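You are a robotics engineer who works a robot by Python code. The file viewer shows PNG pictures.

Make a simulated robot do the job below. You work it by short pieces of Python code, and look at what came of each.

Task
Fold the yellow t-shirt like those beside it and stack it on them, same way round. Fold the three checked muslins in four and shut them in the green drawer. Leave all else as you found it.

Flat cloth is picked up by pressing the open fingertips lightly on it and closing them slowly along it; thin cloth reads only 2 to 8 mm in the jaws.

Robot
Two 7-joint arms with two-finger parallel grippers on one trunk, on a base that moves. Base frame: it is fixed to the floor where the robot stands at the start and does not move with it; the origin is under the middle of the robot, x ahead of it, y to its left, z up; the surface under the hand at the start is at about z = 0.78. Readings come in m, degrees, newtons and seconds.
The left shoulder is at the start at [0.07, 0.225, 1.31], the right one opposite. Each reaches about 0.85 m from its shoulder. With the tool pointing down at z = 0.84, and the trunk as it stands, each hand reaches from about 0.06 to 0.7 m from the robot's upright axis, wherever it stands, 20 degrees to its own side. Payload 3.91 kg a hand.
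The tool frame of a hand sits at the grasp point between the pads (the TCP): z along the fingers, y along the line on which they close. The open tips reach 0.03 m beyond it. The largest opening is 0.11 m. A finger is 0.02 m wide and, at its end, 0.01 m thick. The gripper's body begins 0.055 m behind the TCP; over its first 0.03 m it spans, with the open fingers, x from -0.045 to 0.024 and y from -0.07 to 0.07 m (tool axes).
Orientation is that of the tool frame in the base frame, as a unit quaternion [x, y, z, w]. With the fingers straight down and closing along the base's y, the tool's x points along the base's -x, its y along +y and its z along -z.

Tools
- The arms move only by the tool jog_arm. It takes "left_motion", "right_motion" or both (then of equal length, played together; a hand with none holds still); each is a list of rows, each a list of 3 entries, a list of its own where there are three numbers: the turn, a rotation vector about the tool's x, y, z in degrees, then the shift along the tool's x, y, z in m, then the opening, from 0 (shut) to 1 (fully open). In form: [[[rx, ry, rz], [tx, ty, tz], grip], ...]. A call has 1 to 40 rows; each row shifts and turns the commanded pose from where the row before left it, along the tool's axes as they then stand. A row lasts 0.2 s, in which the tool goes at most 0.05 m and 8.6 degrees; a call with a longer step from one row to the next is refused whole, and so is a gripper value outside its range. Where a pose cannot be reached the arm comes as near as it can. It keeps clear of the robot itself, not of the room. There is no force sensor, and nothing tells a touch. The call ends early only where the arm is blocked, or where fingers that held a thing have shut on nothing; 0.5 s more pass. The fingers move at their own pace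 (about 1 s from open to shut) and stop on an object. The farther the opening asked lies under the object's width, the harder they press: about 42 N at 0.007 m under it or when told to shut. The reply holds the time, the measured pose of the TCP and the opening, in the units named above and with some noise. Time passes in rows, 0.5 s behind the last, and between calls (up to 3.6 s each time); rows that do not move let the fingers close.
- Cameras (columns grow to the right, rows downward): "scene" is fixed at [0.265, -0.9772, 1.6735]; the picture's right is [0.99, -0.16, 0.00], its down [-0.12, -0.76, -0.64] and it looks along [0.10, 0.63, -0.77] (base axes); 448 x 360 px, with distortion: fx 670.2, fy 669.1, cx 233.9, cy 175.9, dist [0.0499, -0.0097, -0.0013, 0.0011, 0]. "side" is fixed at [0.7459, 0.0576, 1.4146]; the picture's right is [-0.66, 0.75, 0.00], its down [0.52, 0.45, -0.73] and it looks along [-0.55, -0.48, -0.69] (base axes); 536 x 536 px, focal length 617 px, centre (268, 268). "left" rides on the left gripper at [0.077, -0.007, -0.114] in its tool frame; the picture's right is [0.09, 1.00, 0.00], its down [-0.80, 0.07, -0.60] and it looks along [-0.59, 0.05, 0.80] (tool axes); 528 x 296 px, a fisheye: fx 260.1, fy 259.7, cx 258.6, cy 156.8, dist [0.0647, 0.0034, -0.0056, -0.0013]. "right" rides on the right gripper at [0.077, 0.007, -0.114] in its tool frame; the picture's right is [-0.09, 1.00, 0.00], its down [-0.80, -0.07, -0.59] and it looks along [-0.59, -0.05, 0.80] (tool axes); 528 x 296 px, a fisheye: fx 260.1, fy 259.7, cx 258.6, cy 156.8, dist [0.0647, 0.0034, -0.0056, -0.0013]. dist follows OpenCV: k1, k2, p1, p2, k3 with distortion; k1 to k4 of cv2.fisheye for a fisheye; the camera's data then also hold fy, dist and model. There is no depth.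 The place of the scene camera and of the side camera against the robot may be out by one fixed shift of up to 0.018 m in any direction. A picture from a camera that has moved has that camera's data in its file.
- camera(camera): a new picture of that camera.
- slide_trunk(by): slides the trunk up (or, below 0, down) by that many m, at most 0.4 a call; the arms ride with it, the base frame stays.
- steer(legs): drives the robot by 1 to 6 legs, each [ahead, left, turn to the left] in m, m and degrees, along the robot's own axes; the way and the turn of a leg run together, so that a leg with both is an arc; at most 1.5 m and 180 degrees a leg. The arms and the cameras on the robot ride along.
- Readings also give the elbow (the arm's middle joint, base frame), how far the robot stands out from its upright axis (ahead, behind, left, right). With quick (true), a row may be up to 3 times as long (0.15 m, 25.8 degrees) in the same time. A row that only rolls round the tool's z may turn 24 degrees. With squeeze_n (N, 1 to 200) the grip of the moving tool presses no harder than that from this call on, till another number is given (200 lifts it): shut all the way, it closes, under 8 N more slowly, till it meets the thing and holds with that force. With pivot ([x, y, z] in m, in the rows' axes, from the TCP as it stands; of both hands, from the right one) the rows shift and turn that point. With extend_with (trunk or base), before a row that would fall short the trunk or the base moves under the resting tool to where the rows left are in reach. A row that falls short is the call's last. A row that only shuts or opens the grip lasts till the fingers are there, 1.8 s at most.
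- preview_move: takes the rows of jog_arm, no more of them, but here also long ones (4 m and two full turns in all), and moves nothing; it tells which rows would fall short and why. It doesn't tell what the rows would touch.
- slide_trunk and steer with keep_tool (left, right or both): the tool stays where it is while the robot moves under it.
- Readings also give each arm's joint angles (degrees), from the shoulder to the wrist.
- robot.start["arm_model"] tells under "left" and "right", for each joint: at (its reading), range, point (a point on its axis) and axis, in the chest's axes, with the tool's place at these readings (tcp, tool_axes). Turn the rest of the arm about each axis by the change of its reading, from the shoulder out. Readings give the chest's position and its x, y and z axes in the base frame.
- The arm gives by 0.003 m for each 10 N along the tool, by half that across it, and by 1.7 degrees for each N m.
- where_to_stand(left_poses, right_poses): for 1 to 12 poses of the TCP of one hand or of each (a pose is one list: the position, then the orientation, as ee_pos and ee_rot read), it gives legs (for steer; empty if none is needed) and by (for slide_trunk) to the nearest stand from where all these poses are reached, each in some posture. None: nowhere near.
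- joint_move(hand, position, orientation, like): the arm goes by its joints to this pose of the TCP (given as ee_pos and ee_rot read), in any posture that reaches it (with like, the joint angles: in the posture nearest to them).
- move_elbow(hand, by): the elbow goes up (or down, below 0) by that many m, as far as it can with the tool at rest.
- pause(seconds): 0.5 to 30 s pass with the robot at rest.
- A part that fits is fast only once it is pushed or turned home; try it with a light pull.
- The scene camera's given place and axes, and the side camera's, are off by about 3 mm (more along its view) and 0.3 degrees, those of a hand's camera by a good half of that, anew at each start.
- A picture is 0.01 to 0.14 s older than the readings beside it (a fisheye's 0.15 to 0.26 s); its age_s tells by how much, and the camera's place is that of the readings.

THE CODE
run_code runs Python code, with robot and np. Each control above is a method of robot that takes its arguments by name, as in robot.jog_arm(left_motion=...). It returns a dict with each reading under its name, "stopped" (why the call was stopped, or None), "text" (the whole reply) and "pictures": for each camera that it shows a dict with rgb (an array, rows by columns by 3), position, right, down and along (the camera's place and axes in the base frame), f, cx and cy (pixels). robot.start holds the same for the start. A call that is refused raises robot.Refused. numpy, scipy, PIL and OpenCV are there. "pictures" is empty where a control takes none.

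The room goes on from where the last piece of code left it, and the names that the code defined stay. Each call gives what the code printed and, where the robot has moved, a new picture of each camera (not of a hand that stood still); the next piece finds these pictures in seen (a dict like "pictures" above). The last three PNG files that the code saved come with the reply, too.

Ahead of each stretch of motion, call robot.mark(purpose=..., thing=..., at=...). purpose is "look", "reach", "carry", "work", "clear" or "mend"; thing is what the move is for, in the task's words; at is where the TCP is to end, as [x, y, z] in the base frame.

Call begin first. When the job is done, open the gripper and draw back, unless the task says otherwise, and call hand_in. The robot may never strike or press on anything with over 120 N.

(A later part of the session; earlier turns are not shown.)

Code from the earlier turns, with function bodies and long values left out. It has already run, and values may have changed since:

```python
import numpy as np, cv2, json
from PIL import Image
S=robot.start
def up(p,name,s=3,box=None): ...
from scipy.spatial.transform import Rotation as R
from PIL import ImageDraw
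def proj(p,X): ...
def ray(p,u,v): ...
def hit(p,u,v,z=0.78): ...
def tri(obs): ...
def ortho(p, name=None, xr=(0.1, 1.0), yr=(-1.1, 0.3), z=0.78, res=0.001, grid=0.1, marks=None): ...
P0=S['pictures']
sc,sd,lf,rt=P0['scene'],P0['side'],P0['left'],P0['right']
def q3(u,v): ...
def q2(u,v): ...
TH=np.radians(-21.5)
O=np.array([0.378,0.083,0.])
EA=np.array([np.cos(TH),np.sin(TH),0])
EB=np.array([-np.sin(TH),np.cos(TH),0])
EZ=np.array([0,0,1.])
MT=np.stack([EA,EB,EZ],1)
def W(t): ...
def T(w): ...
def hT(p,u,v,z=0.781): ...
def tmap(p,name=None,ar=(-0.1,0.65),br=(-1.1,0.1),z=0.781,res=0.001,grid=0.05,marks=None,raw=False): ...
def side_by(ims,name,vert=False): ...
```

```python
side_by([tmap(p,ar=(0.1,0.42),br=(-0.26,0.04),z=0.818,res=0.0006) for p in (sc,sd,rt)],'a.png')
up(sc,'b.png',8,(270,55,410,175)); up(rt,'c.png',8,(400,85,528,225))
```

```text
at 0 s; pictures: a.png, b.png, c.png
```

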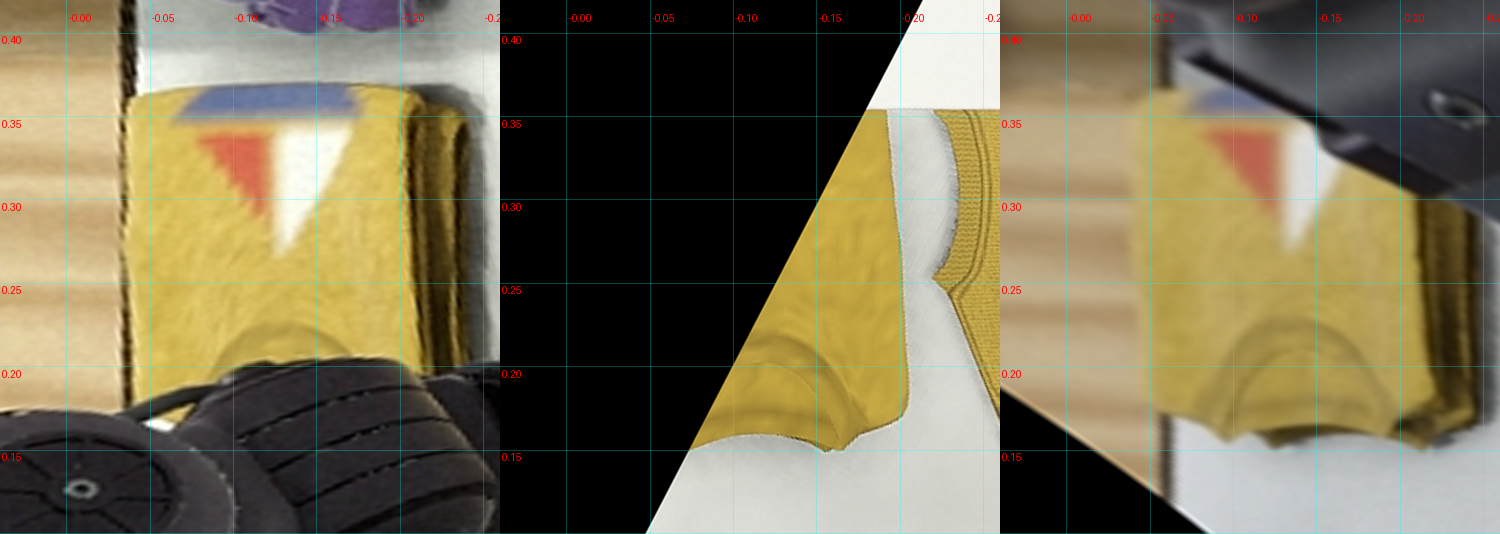

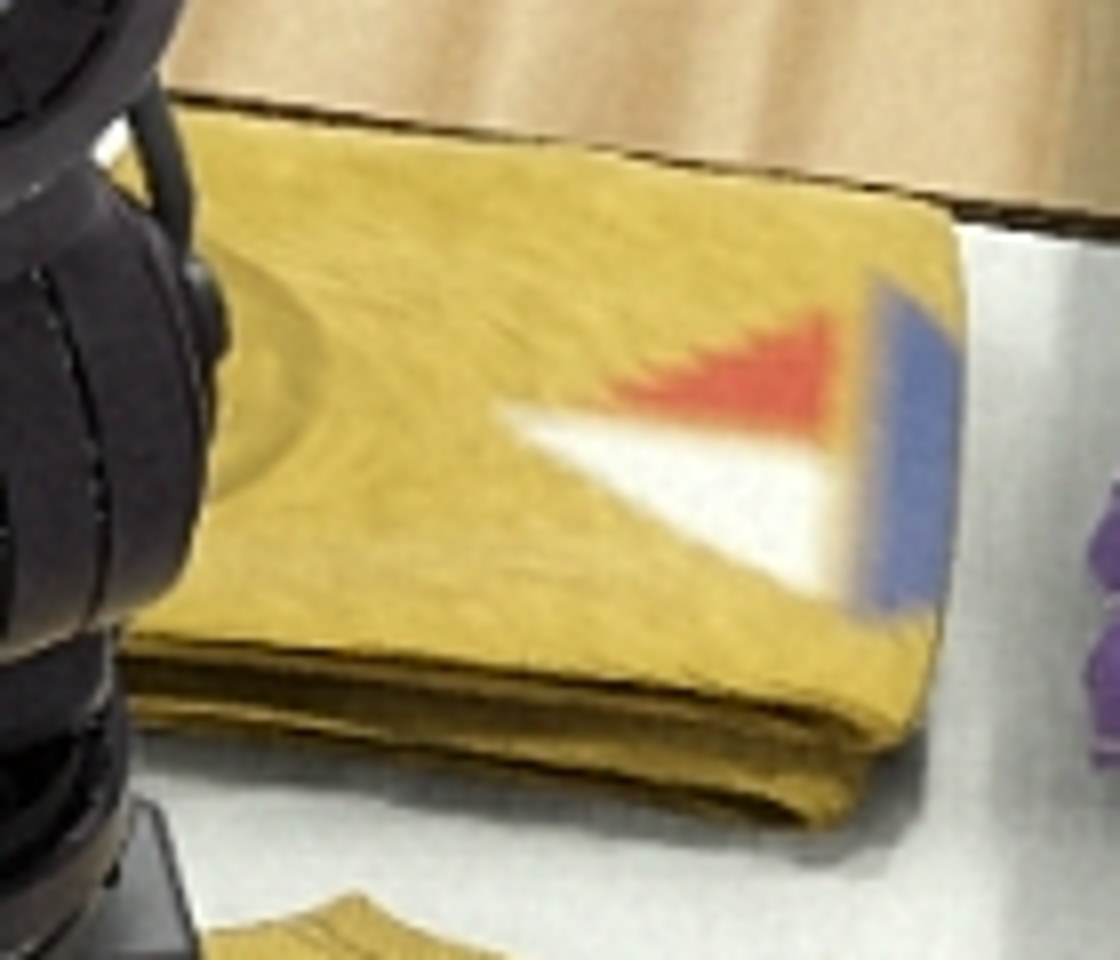

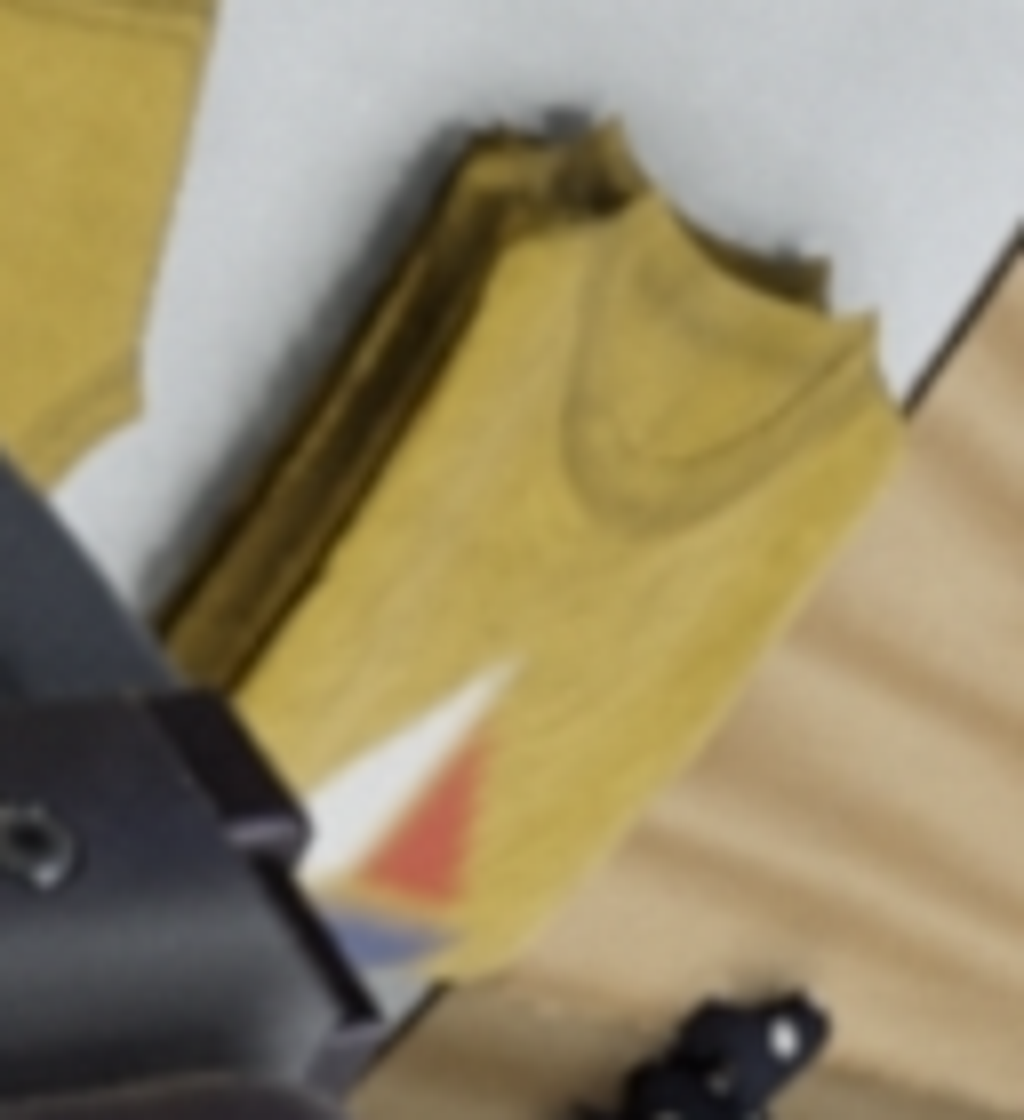

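```python
print('led',tri([(sc,*q3(105,986)),(sd,*q2(869,812))]))
X=tri([(sc,*q3(105,986)),(sd,*q2(869,812))])[0]
for u,v in [(140,868),(146,692),(0,888),(285,541),(415,580),(130,1048),(292,1025),(140,556)]: print('sc',hit(sc,*q3(u,v),X[2]).round(3))
for u,v in [(945,878),(1070,960)]: print('sd',hit(sd,*q2(u,v),X[2]).round(3))
AM=S['arm_model']
def fk(h,q):
    m=AM[h]; Rm=np.eye(3); t=np.zeros(3); pts=[]; axs=[]
    for i in range(7):
        p=np.array(m['point'][i]); ax=np.array(m['axis'][i]); ax=ax/np.linalg.norm(ax)
        pts.append(Rm@p+t); axs.append(Rm@ax)
        Ri=R.from_rotvec(ax*np.radians(q[i]-m['at'][i])).as_matrix()
        t=Rm@(p-Ri@p)+t; Rm=Rm@Ri
    return Rm@np.array(m['tcp'])+t, Rm@np.array(m['tool_axes']).T, np.array(pts), np.array(axs)
for h in('left','right'):
    p,Rm,pts,axs=fk(h,[0]*7); print(h,p.round(3),Rm.round(2),pts.round(3),axs.round(2),sep='\n')
print(robot.preview_move(left_motion=[[[0,0,0],[0.15,0,0],1]])['text'])
```

```text
led (array([-0.08  , -0.1823,  0.2568]), array([0.0063, 0.0063]))
sc [-0.051 -0.086  0.257]
sc [-0.049  0.089  0.257]
sc [-0.159 -0.087  0.257]
sc [0.072 0.24  0.257]
sc [0.186 0.176 0.257]
sc [-0.054 -0.242  0.257]
sc [ 0.066 -0.243  0.257]
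sc [-0.057  0.243  0.257]
sd [-0.067 -0.077  0.257]
sd [-0.065  0.061  0.257]
left
[ 0.069  0.226 -0.85 ]
[[-1. -0.  0.]
 [-0.  1. -0.]
 [-0. -0. -1.]]
[[ 0.066  0.158  0.   ]
 [ 0.066  0.228 -0.   ]
 [ 0.067  0.228 -0.09 ]
 [ 0.087  0.227 -0.3  ]
 [ 0.068  0.227 -0.585]
 [ 0.068  0.227 -0.66 ]
 [ 0.069  0.226 -0.715]]
[[ 0. -1.  0.]
 [ 1. -0.  0.]
 [-0.  0.  1.]
 [ 0. -1.  0.]
 [ 1.  0.  0.]
 [ 0. -1.  0.]
 [-0.  0.  1.]]
right
[ 0.069 -0.224 -0.849]
[[-1.  0.  0.]
 [ 0.  1. -0.]
 [-0. -0. -1.]]
[[ 0.066 -0.152  0.001]
 [ 0.066 -0.222  0.001]
 [ 0.067 -0.222 -0.089]
 [ 0.087 -0.223 -0.299]
 [ 0.068 -0.223 -0.584]
 [ 0.068 -0.224 -0.659]
 [ 0.069 -0.224 -0.714]]
[[ 0. -1.  0.]
 [-1.  0. -0.]
 [ 0. -0. -1.]
 [-0. -1.  0.]
 [-1.  0. -0.]
 [-0. -1.  0.]
 [ 0. -0. -1.]]
every row is in reach
at 0 s; pictures: scene, side
```

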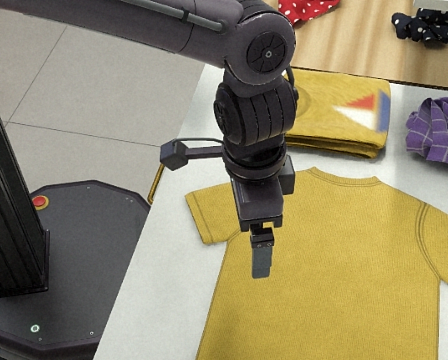

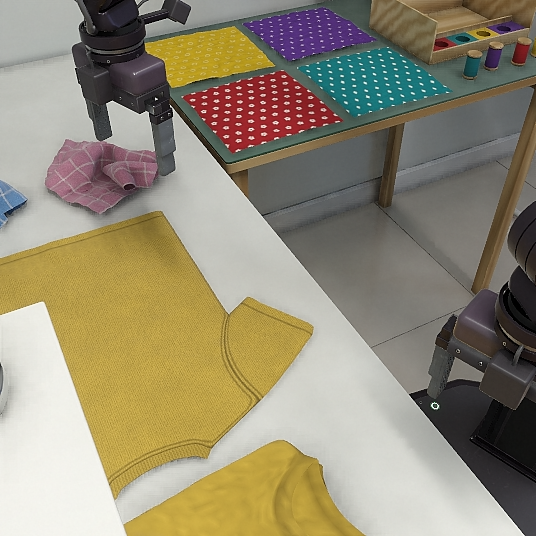

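```python
from scipy.optimize import least_squares
from scipy.spatial.transform import Slerp
RD=np.diag([-1.,1,-1])
def ori(yaw=0,la=0,lb=0):
    """table-frame tool orientation. yaw: ccw turn of the hand (0: jaws close along b, camera toward the robot).
    la, lb: the hand's body leans toward +a / +b by that many degrees"""
    rv=np.radians([-lb,la,0])
    return R.from_rotvec(rv).as_matrix()@R.from_euler('z',yaw,degrees=True).as_matrix()@RD
def quat(Rt): return R.from_matrix(MT@Rt).as_quat().round(5).tolist()
def ik(h,pc,Rc,q0,w=0.002):
    m=AM[h]; lo,hi=np.array(m['range']).T
    def f(q):
        p,Rm,_,_=fk(h,q)
        return np.r_[(p-pc)*10,R.from_matrix(Rm@Rc.T).as_rotvec()*2,w*np.radians(q-np.array(q0))]
    s=least_squares(f,np.clip(q0,lo+2.1,hi-2.1),bounds=(lo+2,hi-2),x_scale=30)
    return s.x,np.linalg.norm(s.fun[:3])/10,np.degrees(np.linalg.norm(s.fun[3:6])/2)
def ikT(h,p,Rt,stand,q0,w=0.002):
    # stand: a,b,heading(deg, table frame),chest z
    Rb=R.from_euler('z',stand[2],degrees=True).as_matrix(); c=np.array([stand[0],stand[1],stand[3]])
    q,e,er=ik(h,Rb.T@(np.array(p)-c),Rb.T@Rt,q0,w)
    pts=fk(h,q)[2]@Rb.T+c
    return q.round(0),round(e,4),round(er,1),'elbow',pts[3].round(2),'wrist',pts[5].round(2)
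np.set_printoptions(suppress=True,linewidth=160)
qL=[20,30,-30,80,0,-70,0]; qR=[20,30,-30,80,0,-70,0]
for h in('left','right'): print(h,fk(h,qL)[0].round(2),fk(h,qL)[2][3].round(2))
for st in([-0.2,-0.45,0,1.31],[-0.15,-0.45,0,1.25],[-0.12,-0.45,0,1.2]):
    print(st)
    for h,p,Rt in[('left',[0.09,-0.38,0.81],ori(-60)),('left',[0.35,-0.38,0.83],ori(-120,20)),('left',[0.52,-0.38,0.81],ori(-120)),('left',[0.27,-0.38,0.83],ori(-60,-30)),
                  ('right',[0.17,-0.68,0.81],ori(90)),('right',[0.28,-0.68,0.83],ori(90,20)),('right',[0.45,-0.68,0.81],ori(90))]:
        print(h,p,*ikT(h,p,Rt,st,qL if h=='left' else [20,30,30,80,0,-70,0]))
```

```text
left [ 0.6   0.34 -0.44] [ 0.17  0.37 -0.24]
right [ 0.6  -0.33 -0.44] [ 0.17 -0.36 -0.24]
[-0.2, -0.45, 0, 1.31]
left [0.09, -0.38, 0.81] [-17.  11. -31. 110. -11. -90. -17.] 0.0 0.0 elbow [-0.21 -0.18  1.02] wrist [ 0.09 -0.38  1.  ]
left [0.35, -0.38, 0.83] [ 48. -10.  -3.  23. -31. -92. -78.] 0.0 0.0 elbow [ 0.1  -0.28  1.13] wrist [ 0.41 -0.38  1.01]
left [0.52, -0.38, 0.81] [  59.  -12.   -7.    7.   -0.  -56. -106.] 0.0488 10.6 elbow [ 0.13 -0.29  1.18] wrist [ 0.44 -0.36  1.02]
left [0.27, -0.38, 0.83] [ 12.  25. -52.  97.  -1. -67.  -3.] 0.0 0.0 elbow [-0.06 -0.11  1.04] wrist [ 0.17 -0.38  0.99]
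right [0.17, -0.68, 0.81] [-10.  -4.  13. 102. -51. -92. -53.] 0.0 0.0 elbow [-0.17 -0.66  1.01] wrist [ 0.17 -0.68  1.  ]
right [0.28, -0.68, 0.83] [  23.   -4.   16.   65.  -41. -111.  -60.] 0.0 0.0 elbow [ 0.   -0.66  1.04] wrist [ 0.35 -0.68  1.01]
right [0.45, -0.68, 0.81] [ 58.   1.  -0.   8.  -2. -65. -89.] 0.0 0.0 elbow [ 0.13 -0.68  1.17] wrist [ 0.45 -0.68  1.  ]
[-0.15, -0.45, 0, 1.25]
left [0.09, -0.38, 0.81] [-22.  19. -38. 125.  -1. -97. -17.] 0.0 0.0 elbow [-0.18 -0.14  0.98] wrist [ 0.09 -0.38  1.  ]
left [0.35, -0.38, 0.83] [  27.  -12.  -11.   66.    0. -113. -104.] 0.0039 0.9 elbow [ 0.07 -0.29  1.  ] wrist [ 0.41 -0.38  1.01]
left [0.52, -0.38, 0.81] [  63.  -13.   -7.    7.   -0.  -70. -105.] 0.0061 1.5 elbow [ 0.19 -0.29  1.14] wrist [ 0.51 -0.38  1.  ]
left [0.27, -0.38, 0.83] [  9.  31. -53. 114.  -2. -78.   1.] 0.0 0.0 elbow [-0.03 -0.08  0.99] wrist [ 0.17 -0.38  0.99]
right [0.17, -0.68, 0.81] [ -21.  -13.   15.  121.  -38. -100.  -71.] 0.0 0.0 elbow [-0.17 -0.61  0.97] wrist [ 0.17 -0.68  1.  ]
right [0.28, -0.68, 0.83] [   6.    0.    1.   94.   -0. -113.  -91.] 0.0173 7.1 elbow [-0.03 -0.67  0.95] wrist [ 0.33 -0.68  1.  ]
right [0.45, -0.68, 0.81] [ 36.   4.   5.  54. -44. -90. -53.] 0.0 0.0 elbow [ 0.11 -0.69  1.02] wrist [ 0.45 -0.68  1.  ]
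[-0.12, -0.45, 0, 1.2]
left [0.09, -0.38, 0.81] [ -21.   25.  -45.  135.    5. -104.  -14.] 0.0 0.0 elbow [-0.14 -0.11  0.93] wrist [ 0.09 -0.38  1.  ]
left [0.35, -0.38, 0.83] [  17.  -11.  -14.   84.    0. -113. -103.] 0.0278 10.0 elbow [ 0.05 -0.28  0.93] wrist [ 0.39 -0.38  0.99]
left [0.52, -0.38, 0.81] [ 53.  -8.  -9.  34. -41. -86. -68.] 0.0 0.0 elbow [ 0.2  -0.27  1.04] wrist [ 0.52 -0.38  1.  ]
left [0.27, -0.38, 0.83] [  7.  32. -51. 125.  -4. -86.   2.] 0.0 0.0 elbow [-0.01 -0.08  0.94] wrist [ 0.17 -0.38  0.99]
right [0.17, -0.68, 0.81] [ -27.  -14.   11.  133.  -25. -105.  -82.] 0.0 0.0 elbow [-0.17 -0.61  0.93] wrist [ 0.17 -0.68  1.  ]
right [0.28, -0.68, 0.83] [  -3.    0.    1.  111.   -0. -113.  -91.] 0.0304 14.4 elbow [-0.05 -0.67  0.9 ] wrist [ 0.3  -0.68  0.99]
right [0.45, -0.68, 0.81] [  29.   -3.   14.   73.  -43. -104.  -59.] 0.0 0.0 elbow [ 0.11 -0.66  0.95] wrist [ 0.45 -0.68  1.  ]
at 0 s; pictures: none, as the robot has not moved
```

```python
from scipy.interpolate import PchipInterpolator
from scipy.spatial.transform import RotationSpline
H=('left','right'); CMD={}; LAST=[S]
def meas(h,r=None):
    r=r or LAST[0]
    return T(r[h+'_ee_pos']), MT.T@R.from_quat(r[h+'_ee_rot']).as_matrix()
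def sync(hs=H,r=None):
    for h in hs:
        p,Rt=meas(h,r); g=CMD[h][2] if h in CMD else 1.0
        CMD[h]=(p,Rt,g)
sync()
def stand(r=None):
    r=r or LAST[0]; x,y,hd=r['robot x, y, heading']; t=T([x,y,0]); return [round(t[0],4),round(t[1],4),round(hd-np.degrees(TH),2),r['chest position'][2]]
def rep(r):
    LAST[0]=r
    if r.get('stopped'): print('STOPPED',r['stopped']); print(r['text'])
    for h in H:
        p,Rt=meas(h,r); c=CMD[h]
        print(h,'T',p.round(4),'err mm',((p-c[0])*1000).round(1),'rot %.1f'%np.degrees(R.from_matrix(Rt@c[1].T).magnitude()),'w',r[h+'_gripper_width'],'q',np.round(r[h+'_joint angles']).astype(int).tolist(),'elb',T(r[h+'_elbow']).round(2))
    print('t',r['clock'],'stand',stand(r))
def plan(wps,v=0.2,w=35.,ease=True,n=None):
    """wps: {hand:[(p,R,g),...]} equal counts; None keeps the value. Returns dense poses."""
    full={}
    for h,l in wps.items():
        cur=CMD[h]; out=[cur]
        for x in l:
            x=tuple(x)+(None,)*(3-len(x))
            cur=(cur[0] if x[0] is None else np.array(x[0],float),cur[1] if x[1] is None else x[1],cur[2] if x[2] is None else x[2]); out.append(cur)
        full[h]=out
    K=len(next(iter(full.values())))
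    dt=[max(max(np.linalg.norm(o[i+1][0]-o[i][0])/v,np.degrees(R.from_matrix(o[i+1][1]@o[i][1].T).magnitude())/w,1e-2) for o in full.values()) for i in range(K-1)]
    ts=np.r_[0,np.cumsum(dt)]
    N=n or max(1,int(np.ceil(ts[-1]/0.2*(1.15 if ease else 1))))
    while True:
        s=np.arange(1,N+1)/N
        if ease and N>2:
            e=min(0.3,1.5/N); f=lambda x: np.where(x<e,x*x/(2*e),np.where(x>1-e,1-e-(1-x)**2/(2*e),x-e/2))/(1-e); s=f(s)
        tt=np.clip(s*ts[-1],0,ts[-1]); D={}; ok=True
        for h,o in full.items():
            P=PchipInterpolator(ts,np.array([x[0] for x in o]))(tt); Rs=Slerp(ts,R.from_matrix([x[1] for x in o]))(tt).as_matrix(); G=np.interp(tt,ts,[x[2] for x in o])
            D[h]=list(zip(P,Rs,G))
            for r_ in rows(h,D[h]):
                if np.linalg.norm(r_[0])>8.5 or np.linalg.norm(r_[1])>0.0495: ok=False
        if ok: return D
        N+=1
def rows(h,poses,c=None):
    c=c or CMD[h]; out=[]
    for p,Rt,g in poses:
        out.append([np.degrees(R.from_matrix(c[1].T@Rt).as_rotvec()).round(4).tolist(),(c[1].T@(p-c[0])).round(6).tolist(),float(np.clip(g,0,1))]); c=(p,Rt,g)
    return out
def prev(D):
    N=len(next(iter(D.values())))
    st=int(np.ceil(N/40)); idx=list(range(st-1,N,st)); 
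    if idx[-1]!=N-1: idx[-1]=N-1
    t=robot.preview_move(**{h+'_motion':rows(h,[D[h][i] for i in idx]) for h in D})['text']; print(N,'rows:',t); return t
def run(D,quiet=False,**kw):
    N=len(next(iter(D.values())))
    for i in range(0,N,40):
        r=robot.jog_arm(**{h+'_motion':rows(h,D[h][i:i+40]) for h in D},**kw)
        for h in D: CMD[h]=D[h][i:i+40][-1]
        LAST[0]=r
        if r.get('stopped'):
            rep(r); sync(D.keys(),r); raise RuntimeError('stopped')
    if not quiet: rep(r)
    return r
def mark(purpose,thing,p): robot.mark(purpose=purpose,thing=thing,at=W(p).round(3).tolist())
# ready poses, given for the stand to come, carried back to the stand of now
def carry_back(p,Rt,st_to,st_now):
    A=R.from_euler('z',st_to[2],degrees=True).as_matrix(); B=R.from_euler('z',st_now[2],degrees=True).as_matrix()
    return B@A.T@(np.array(p)-[st_to[0],st_to[1],0])+[st_now[0],st_now[1],0], B@A.T@Rt
ST1=[-0.2,-0.45,0]
pl,Rl=carry_back([0.085,-0.365,0.90],ori(-90),ST1,stand()); pr,Rr=carry_back([0.175,-0.68,0.92],ori(90),ST1,stand())
print(pl,pr,stand())
qr=ikT('right',pr,Rr,stand(),[0,35,-30,100,0,-90,-30]); print(qr)
D=plan({'left':[(pl,Rl,0.38)]}); prev(D)
```

```text
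[-0.09006362 -0.03247037  0.9       ] [ 0.10866759 -0.29291404  0.92      ] [np.float64(-0.3244), np.float64(-0.2156), np.float64(21.4), 1.3095]
(array([ -11.,   -1.,    2.,  120.,   -3., -109.,  -90.]), np.float64(0.0), np.float64(0.0), 'elbow', array([-0.22, -0.41,  1.01]), 'wrist', array([ 0.11, -0.29,  1.11]))
15 rows: left hand would fall short: row 3, 4, 5, 6, 7, 8, 9, 10, 11, 12, 13, 14 (row 3: the arm would meet the robot's body; short by 0.009 m and 6.0 degrees; another posture of the arm reaches the last pose; with extend_with the robot looks for a place from which the rows are in reach)
at 0 s; pictures: scene, side
```

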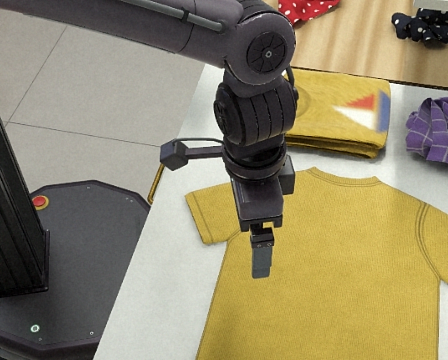

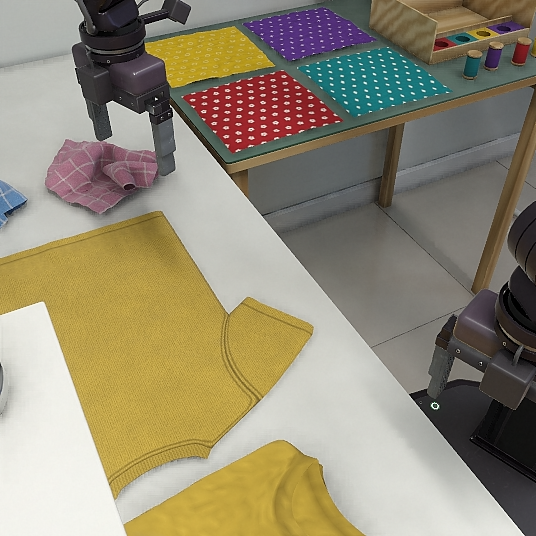

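```python
def ikj2(h,p,Rt,st,j2,q0=None):
    Rb=R.from_euler('z',st[2],degrees=True).as_matrix(); c=np.array([st[0],st[1],st[3]])
    pc=Rb.T@(np.array(p)-c); Rc=Rb.T@Rt; lo,hi=np.array(AM[h]['range']).T
    best=None
    for s0 in ([q0] if q0 is not None else [[10,j2,-40,100,-20,-70,j7] for j7 in(-100,0,100)]):
        def f(q):
            pp,Rm,_,_=fk(h,q); return np.r_[(pp-pc)*10,R.from_matrix(Rm@Rc.T).as_rotvec()*2,0.02*np.radians(q[1]-j2)]
        s=least_squares(f,np.clip(s0,lo+2.1,hi-2.1),bounds=(lo+2,hi-2),x_scale=30)
        if best is None or s.cost<best.cost-1e-9: best=s
    pts=fk(h,best.x)[2]@Rb.T+c
    return best.x.round(1),round(float(np.linalg.norm(best.fun[:3])/10),4),round(float(np.degrees(np.linalg.norm(best.fun[3:6])/2)),1),'elb',pts[3].round(2)
for j2 in(25,40,55):
    print(ikj2('left',pl,Rl,stand(),j2),ikj2('right',pr,Rr,stand(),j2),sep='\n')
    st=ST1+[1.31]
    print('  end',ikj2('left',[0.36,-0.365,0.82],ori(-90,20),st,j2)); print('  end',ikj2('right',[0.28,-0.68,0.82],ori(90,30),st,j2))
```

```text
(array([  -2.8,   25. ,  -53.6,  123.8,   46.6, -107. ,  -78.8]), 0.0, 0.0, 'elb', array([-0.39,  0.12,  1.03]))
(array([  -5.6,   20.1,  -18.8,  117.7,   49.1, -113. , -115.1]), 0.0, 0.0, 'elb', array([-0.15, -0.49,  1.03]))
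  end (array([ 55.7,  -9.5,  -4.6,   9.4, -24.3, -85. , -55.4]), 0.0, 0.0, 'elb', array([ 0.12, -0.27,  1.16]))
  end (array([  29. ,    2.7,  -11. ,   51.7,   29.1, -113. , -113.8]), 0.0, 0.0, 'elb', array([ 0.03, -0.68,  1.06]))
(array([  13.6,   29.7,  -71.7,  121. ,   73.9, -113. ,  -89.8]), 0.0, 0.0, 'elb', array([-0.33,  0.17,  1.05]))
(array([ 59. ,  58. , -78.7, 113.4, -82. , -20.5,  52.3]), 0.0, 0.0, 'elb', array([ 0.05, -0.57,  1.22]))
  end (array([ 55.7,  -9.5,  -4.6,   9.4, -24.4, -85. , -55.4]), 0.0, 0.0, 'elb', array([ 0.12, -0.27,  1.16]))
  end (array([ 55.4,   7.8,  -1.6,   4. , -79.5, -87.7, -18.2]), 0.0, 0.0, 'elb', array([ 0.12, -0.71,  1.16]))
(array([ 66.4,  31.7, -98.3, 119.9, -82. , -27.5,  87.7]), 0.0, 0.0, 'elb', array([-0.17,  0.24,  1.2 ]))
(array([ 59. ,  58. , -78.6, 113.4, -82. , -20.5,  52.3]), 0.0, 0.0, 'elb', array([ 0.05, -0.57,  1.22]))
  end (array([ 55.7,  -9.5,  -4.6,   9.4, -24.4, -85. , -55.4]), 0.0, 0.0, 'elb', array([ 0.12, -0.27,  1.16]))
  end (array([  29. ,    2.7,  -11. ,   51.7,   29.1, -113. , -113.8]), 0.0, 0.0, 'elb', array([ 0.03, -0.68,  1.06]))
at 0 s; pictures: none, as the robot has not moved
```

```python
def jmove(h,p,Rt,like=None,quiet=False):
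    kw={} if like is None else {'like':[float(x) for x in like]}
    r=robot.joint_move(hand=h,position=W(p).round(5).tolist(),orientation=quat(Rt),**kw)
    CMD[h]=(np.array(p,float),Rt,CMD[h][2]); LAST[0]=r
    if not quiet or r.get('stopped'): rep(r)
    return r
ST1=[-0.2,-0.46,0]
pl,Rl=carry_back([0.085,-0.365,0.88],ori(-90),ST1,stand()); pr,Rr=carry_back([0.175,-0.68,0.90],ori(90),ST1,stand())
ql=ikj2('left',pl,Rl,stand(),22)[0]; qr=ikj2('right',pr,Rr,stand(),10)[0]; print(ql,qr)
mark('reach','yellow t-shirt',pl); jmove('left',pl,Rl,ql)
mark('reach','yellow t-shirt',pr); r=jmove('right',pr,Rr,qr)
print(r['text'])
```

```text
[ -10.5   22.   -45.5  122.4   38.3 -101.9  -78.6] [ -10.4   10.   -11.   116.8   28.3 -106.7 -104.6]
left T [-0.0936 -0.0233  0.8802] err mm [ 0.1 -0.2  0.2] rot 0.2 w 0.11 q [-13, 22, -44, 124, 35, -101, -77] elb [-0.42  0.09  1.03]
right T [ 0.2046 -0.5564  1.0212] err mm [-0.6  0.1 -0.2] rot 0.2 w 0.11 q [-7, 112, -17, 104, -61, 16, 106] elb [-0.04 -0.65  1.42]
t 3.5 stand [np.float64(-0.3244), np.float64(-0.2156), np.float64(21.4), 1.3095]
left T [-0.094  -0.0226  0.8801] err mm [-0.2  0.6  0.1] rot 0.2 w 0.11 q [-13, 22, -44, 124, 35, -101, -77] elb [-0.42  0.09  1.03]
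right T [ 0.1048 -0.2836  0.8998] err mm [-0.2 -0.  -0.2] rot 0.2 w 0.11 q [-12, 10, -11, 119, 25, -106, -102] elb [-0.2  -0.46  1.02]
t 8.7 stand [np.float64(-0.3244), np.float64(-0.2156), np.float64(21.4), 1.3097]
clock: 8.7
left_ee_pos: [0.2823, 0.0964, 0.8801]
left_ee_rot: [0.707, 0.708, -0.001, 0.0]
left_gripper_width: 0.11
left_joint angles: [-13.2, 22.3, -43.7, 124.1, 35.1, -101.0, -76.8]
left_elbow: [0.02, 0.326, 1.031]
right_ee_pos: [0.3716, -0.2193, 0.8998]
right_ee_rot: [-0.706, 0.708, -0.001, -0.001]
right_gripper_width: 0.11
right_joint angles: [-12.1, 9.7, -10.7, 118.7, 25.1, -106.3, -101.5]
right_elbow: [0.027, -0.272, 1.016]
trunk travel left (down, up): [-0.805, 0.135]
robot x, y, heading: [-0.0028, 0.0013, -0.1]
stands out: [0.44, 0.26, 0.4, 0.33]
chest position: [0.0024, -0.0003, 1.3097]
chest axes: [[1.0, 0.0, -0.0018], [0.0, 1.0, 0.0002], [0.0018, -0.0002, 1.0]]
at 9 s; pictures: scene, right, left, side
```

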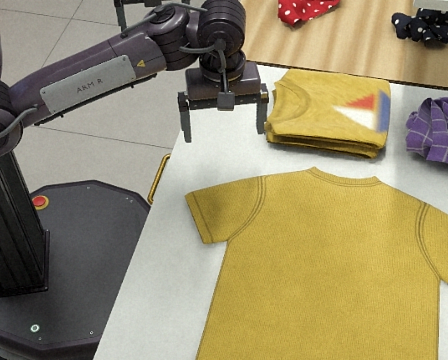

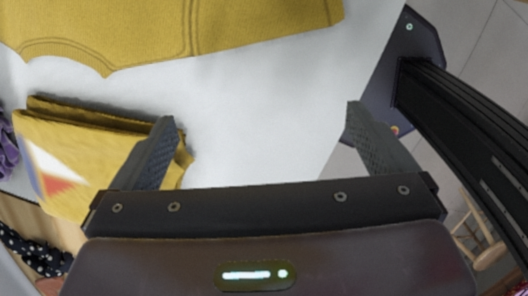

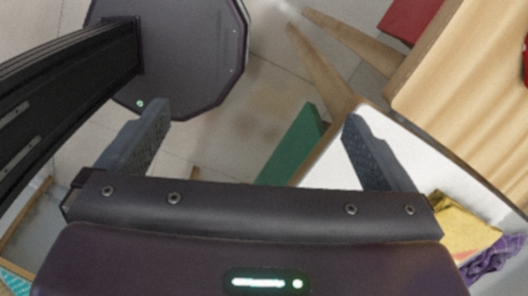

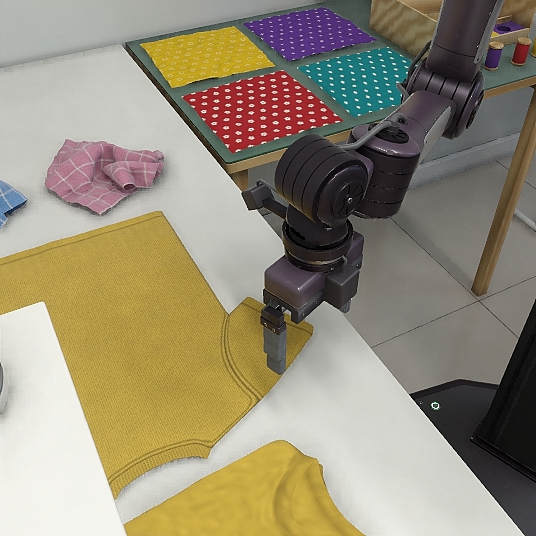

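```python
P1=dict(seen)
up(P1['left'],'a.png',3); up(P1['right'],'b.png',3)
# map of the table's front plane a=0
def amap(p,a=0.0,br=(-1.0,0.3),zr=(0,0.85),res=0.0015):
    Z=np.arange(zr[1],zr[0],-res); Bs=np.arange(br[1],br[0],-res); B,Zz=np.meshgrid(Bs,Z)
    uv=proj(p,W(np.stack([np.full_like(B,a),B,Zz],-1))).astype(np.float32)
    I=Image.fromarray(cv2.remap(np.asarray(p['rgb']),uv[...,0],uv[...,1],cv2.INTER_CUBIC)); D=ImageDraw.Draw(I,'RGBA')
    for z in np.arange(np.ceil(zr[0]/.05)*.05,zr[1],.05): r=(zr[1]-z)/res; D.line([(0,r),(I.size[0],r)],fill=(0,255,255,70)); D.text((2,r),'%.2f'%z,fill=(255,0,0,255))
    for b in np.arange(np.ceil(br[0]/.05)*.05,br[1],.05): c=(br[1]-b)/res; D.line([(c,0),(c,I.size[1])],fill=(0,255,255,70)); D.text((c,12),'%.2f'%b,fill=(255,0,0,255))
    return I
side_by([amap(P1['left'],0.0),tmap(P1['left'],ar=(-0.5,0.6),br=(-1.1,0.3),z=0,res=0.002,grid=0.1)],'c.png')
```

```text
at 9 s; pictures: a.png, b.png, c.png
```

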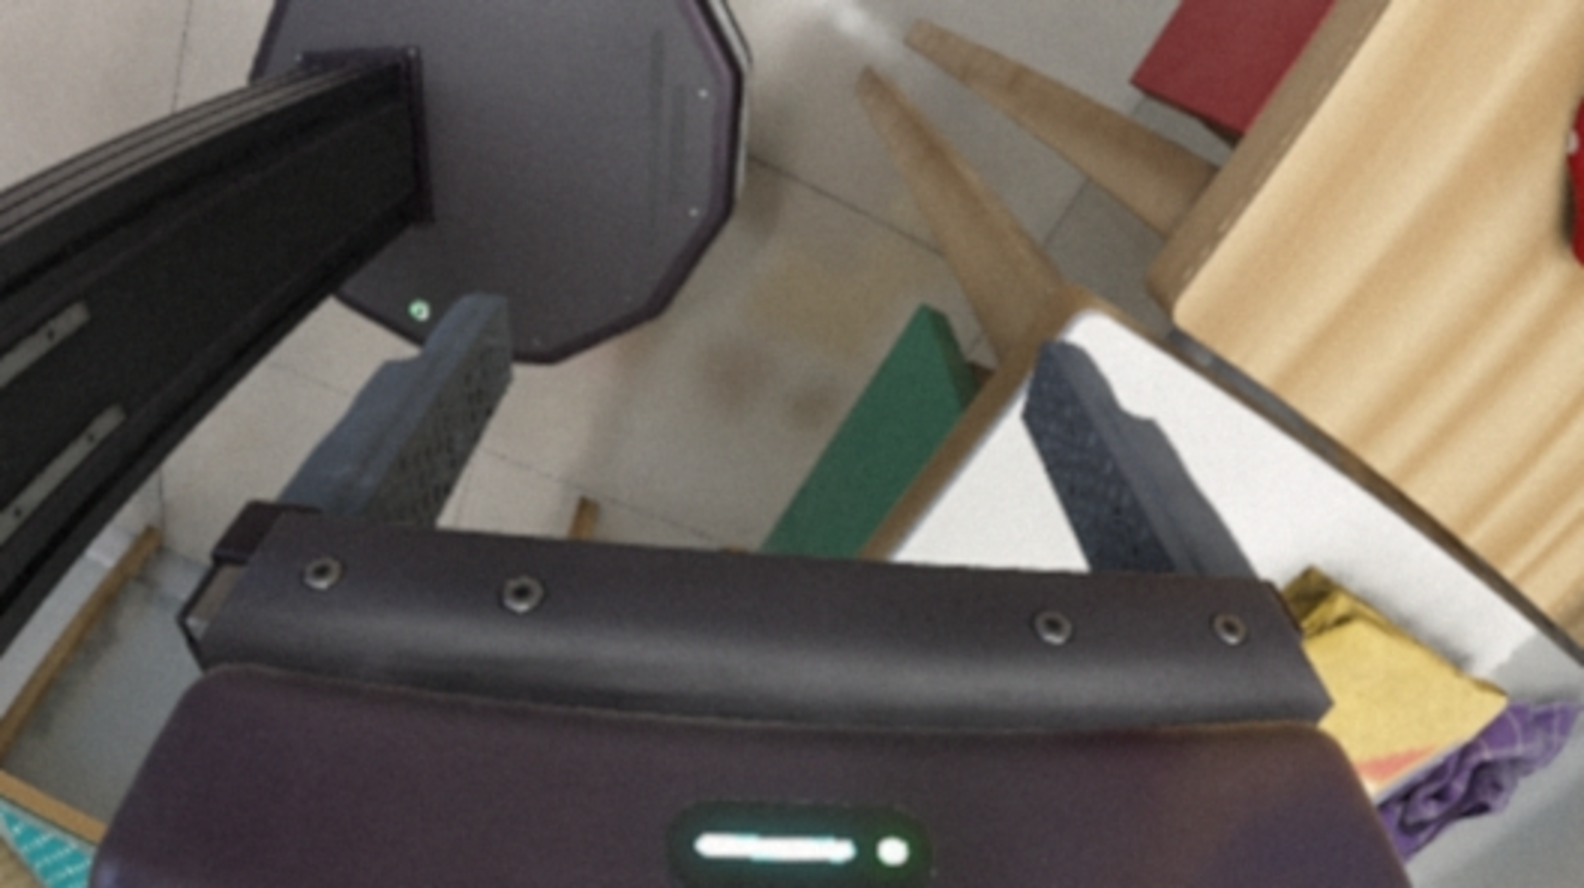

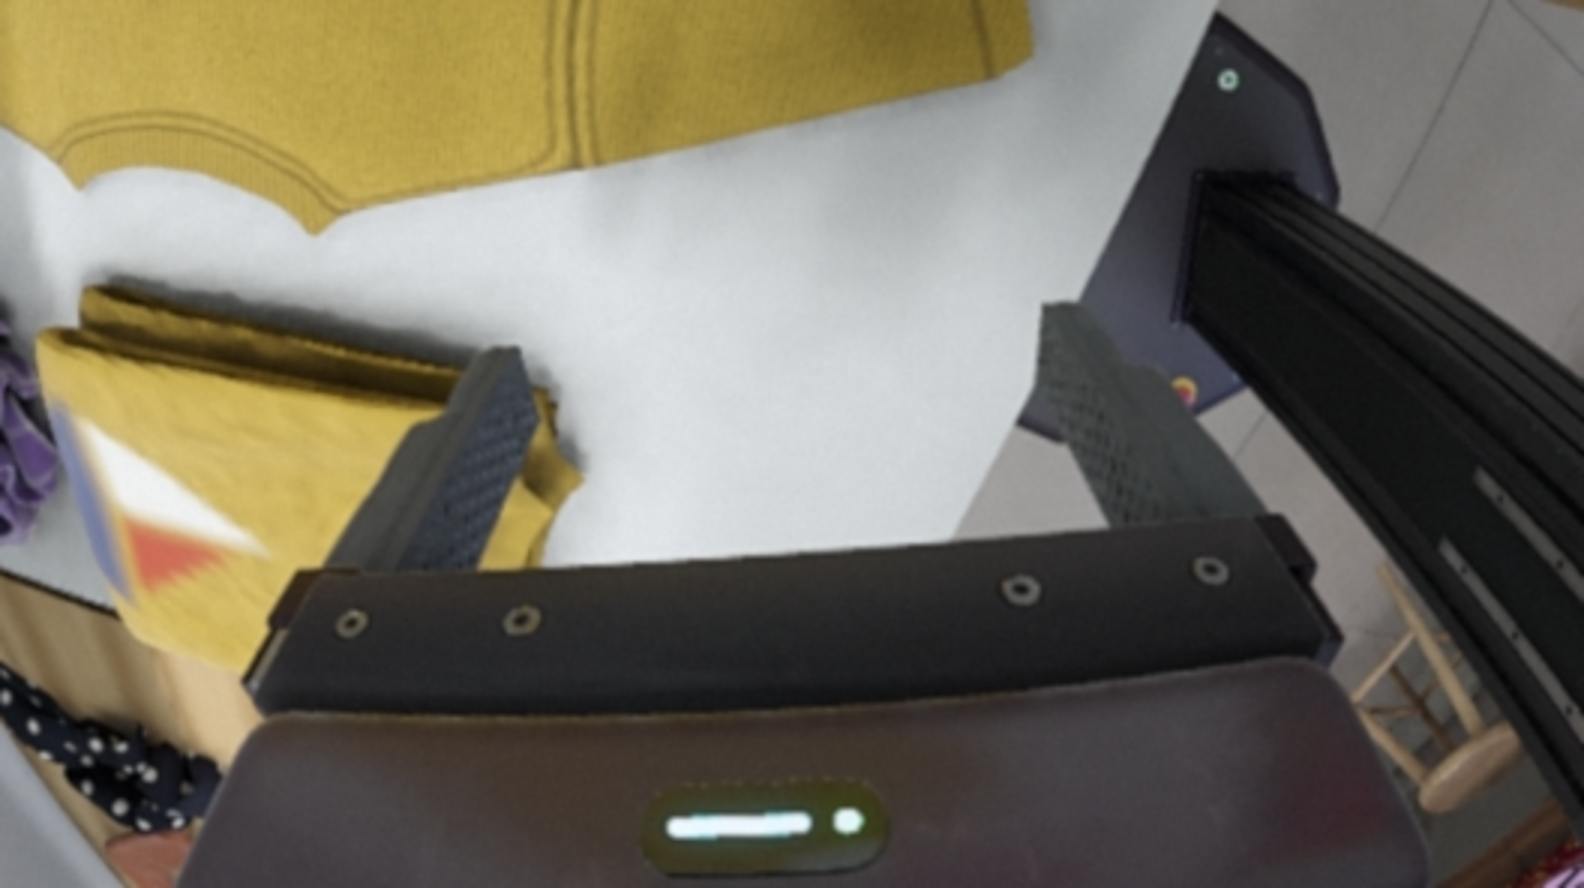

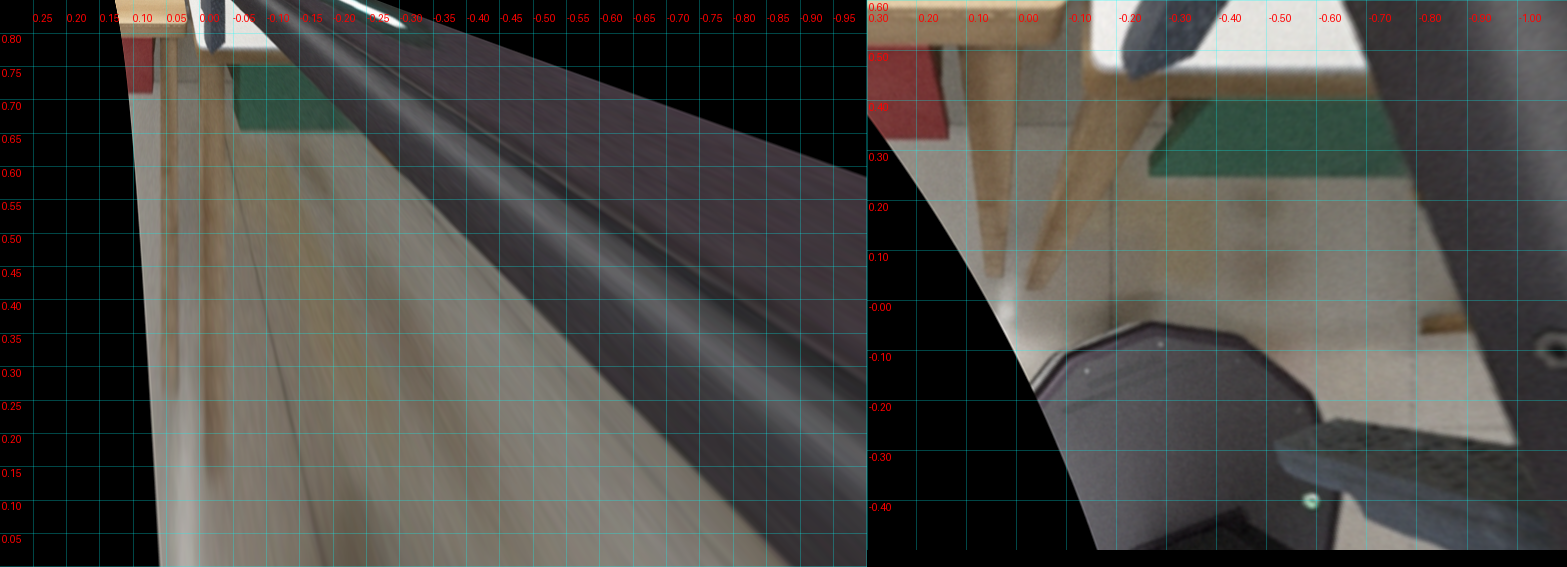

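```python
def drive(to,**kw):
    s=stand(); th=np.radians(to[2]-s[2]); hd=np.radians(s[2])
    d=np.array([[np.cos(hd),np.sin(hd)],[-np.sin(hd),np.cos(hd)]])@np.array([to[0]-s[0],to[1]-s[1]])
    V=np.eye(2) if abs(th)<1e-4 else np.array([[np.sin(th),-(1-np.cos(th))],[1-np.cos(th),np.sin(th)]])/th
    v=np.linalg.solve(V,d)
    r=robot.steer(legs=[[float(v[0]),float(v[1]),float(np.degrees(th))]],**kw); LAST[0]=r; sync(); rep(r); return r
mark('reach','yellow t-shirt',[0.085,-0.365,0.88])
r=drive(ST1)
```

```text
left T [ 0.0854 -0.3699  0.8801] err mm [0. 0. 0.] rot 0.0 w 0.11 q [-13, 22, -44, 124, 35, -101, -77] elb [-0.17 -0.14  1.03]
right T [ 0.1719 -0.6864  0.8996] err mm [0. 0. 0.] rot 0.0 w 0.11 q [-12, 10, -11, 119, 25, -106, -102] elb [-0.17 -0.73  1.02]
t 11.2 stand [np.float64(-0.1975), np.float64(-0.4628), np.float64(-0.2), 1.3097]
at 11 s; pictures: scene, right, left, side
```

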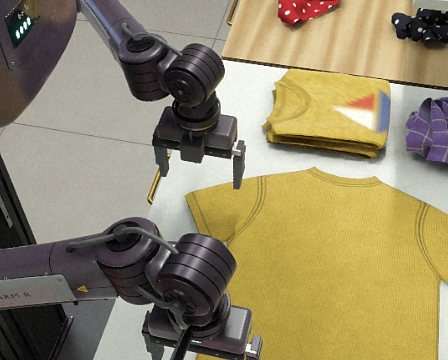

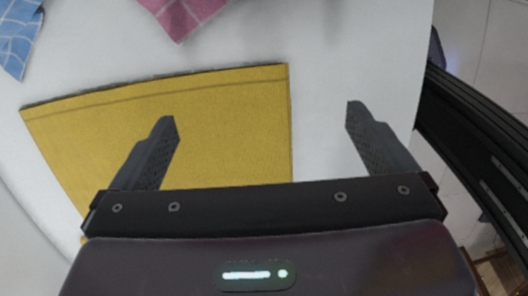

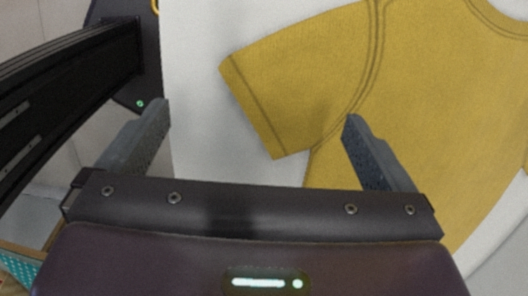

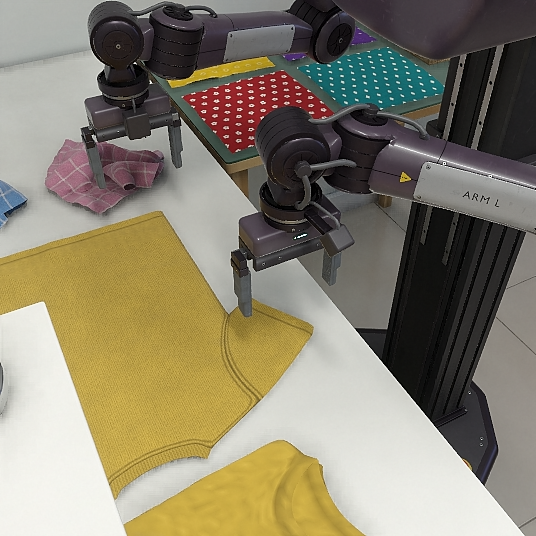

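```python
P2=dict(seen)
side_by([tmap(P2['left'],ar=(-0.02,0.4),br=(-0.5,-0.22),res=0.0005,grid=0.02),tmap(P1['right'],ar=(-0.02,0.4),br=(-0.5,-0.22),res=0.0005,grid=0.02),tmap(P1['scene'],ar=(-0.02,0.4),br=(-0.5,-0.22),res=0.0005,grid=0.02)],'a.png')
side_by([tmap(P2['right'],ar=(0.08,0.5),br=(-0.82,-0.56),res=0.0005,grid=0.02),tmap(P2['side'],ar=(0.08,0.5),br=(-0.82,-0.56),res=0.0005,grid=0.02),tmap(P0['side'],ar=(-0.02,0.4),br=(-0.5,-0.22),res=0.0005,grid=0.02)],'b.png')
```

```text
at 11 s; pictures: a.png, b.png
```

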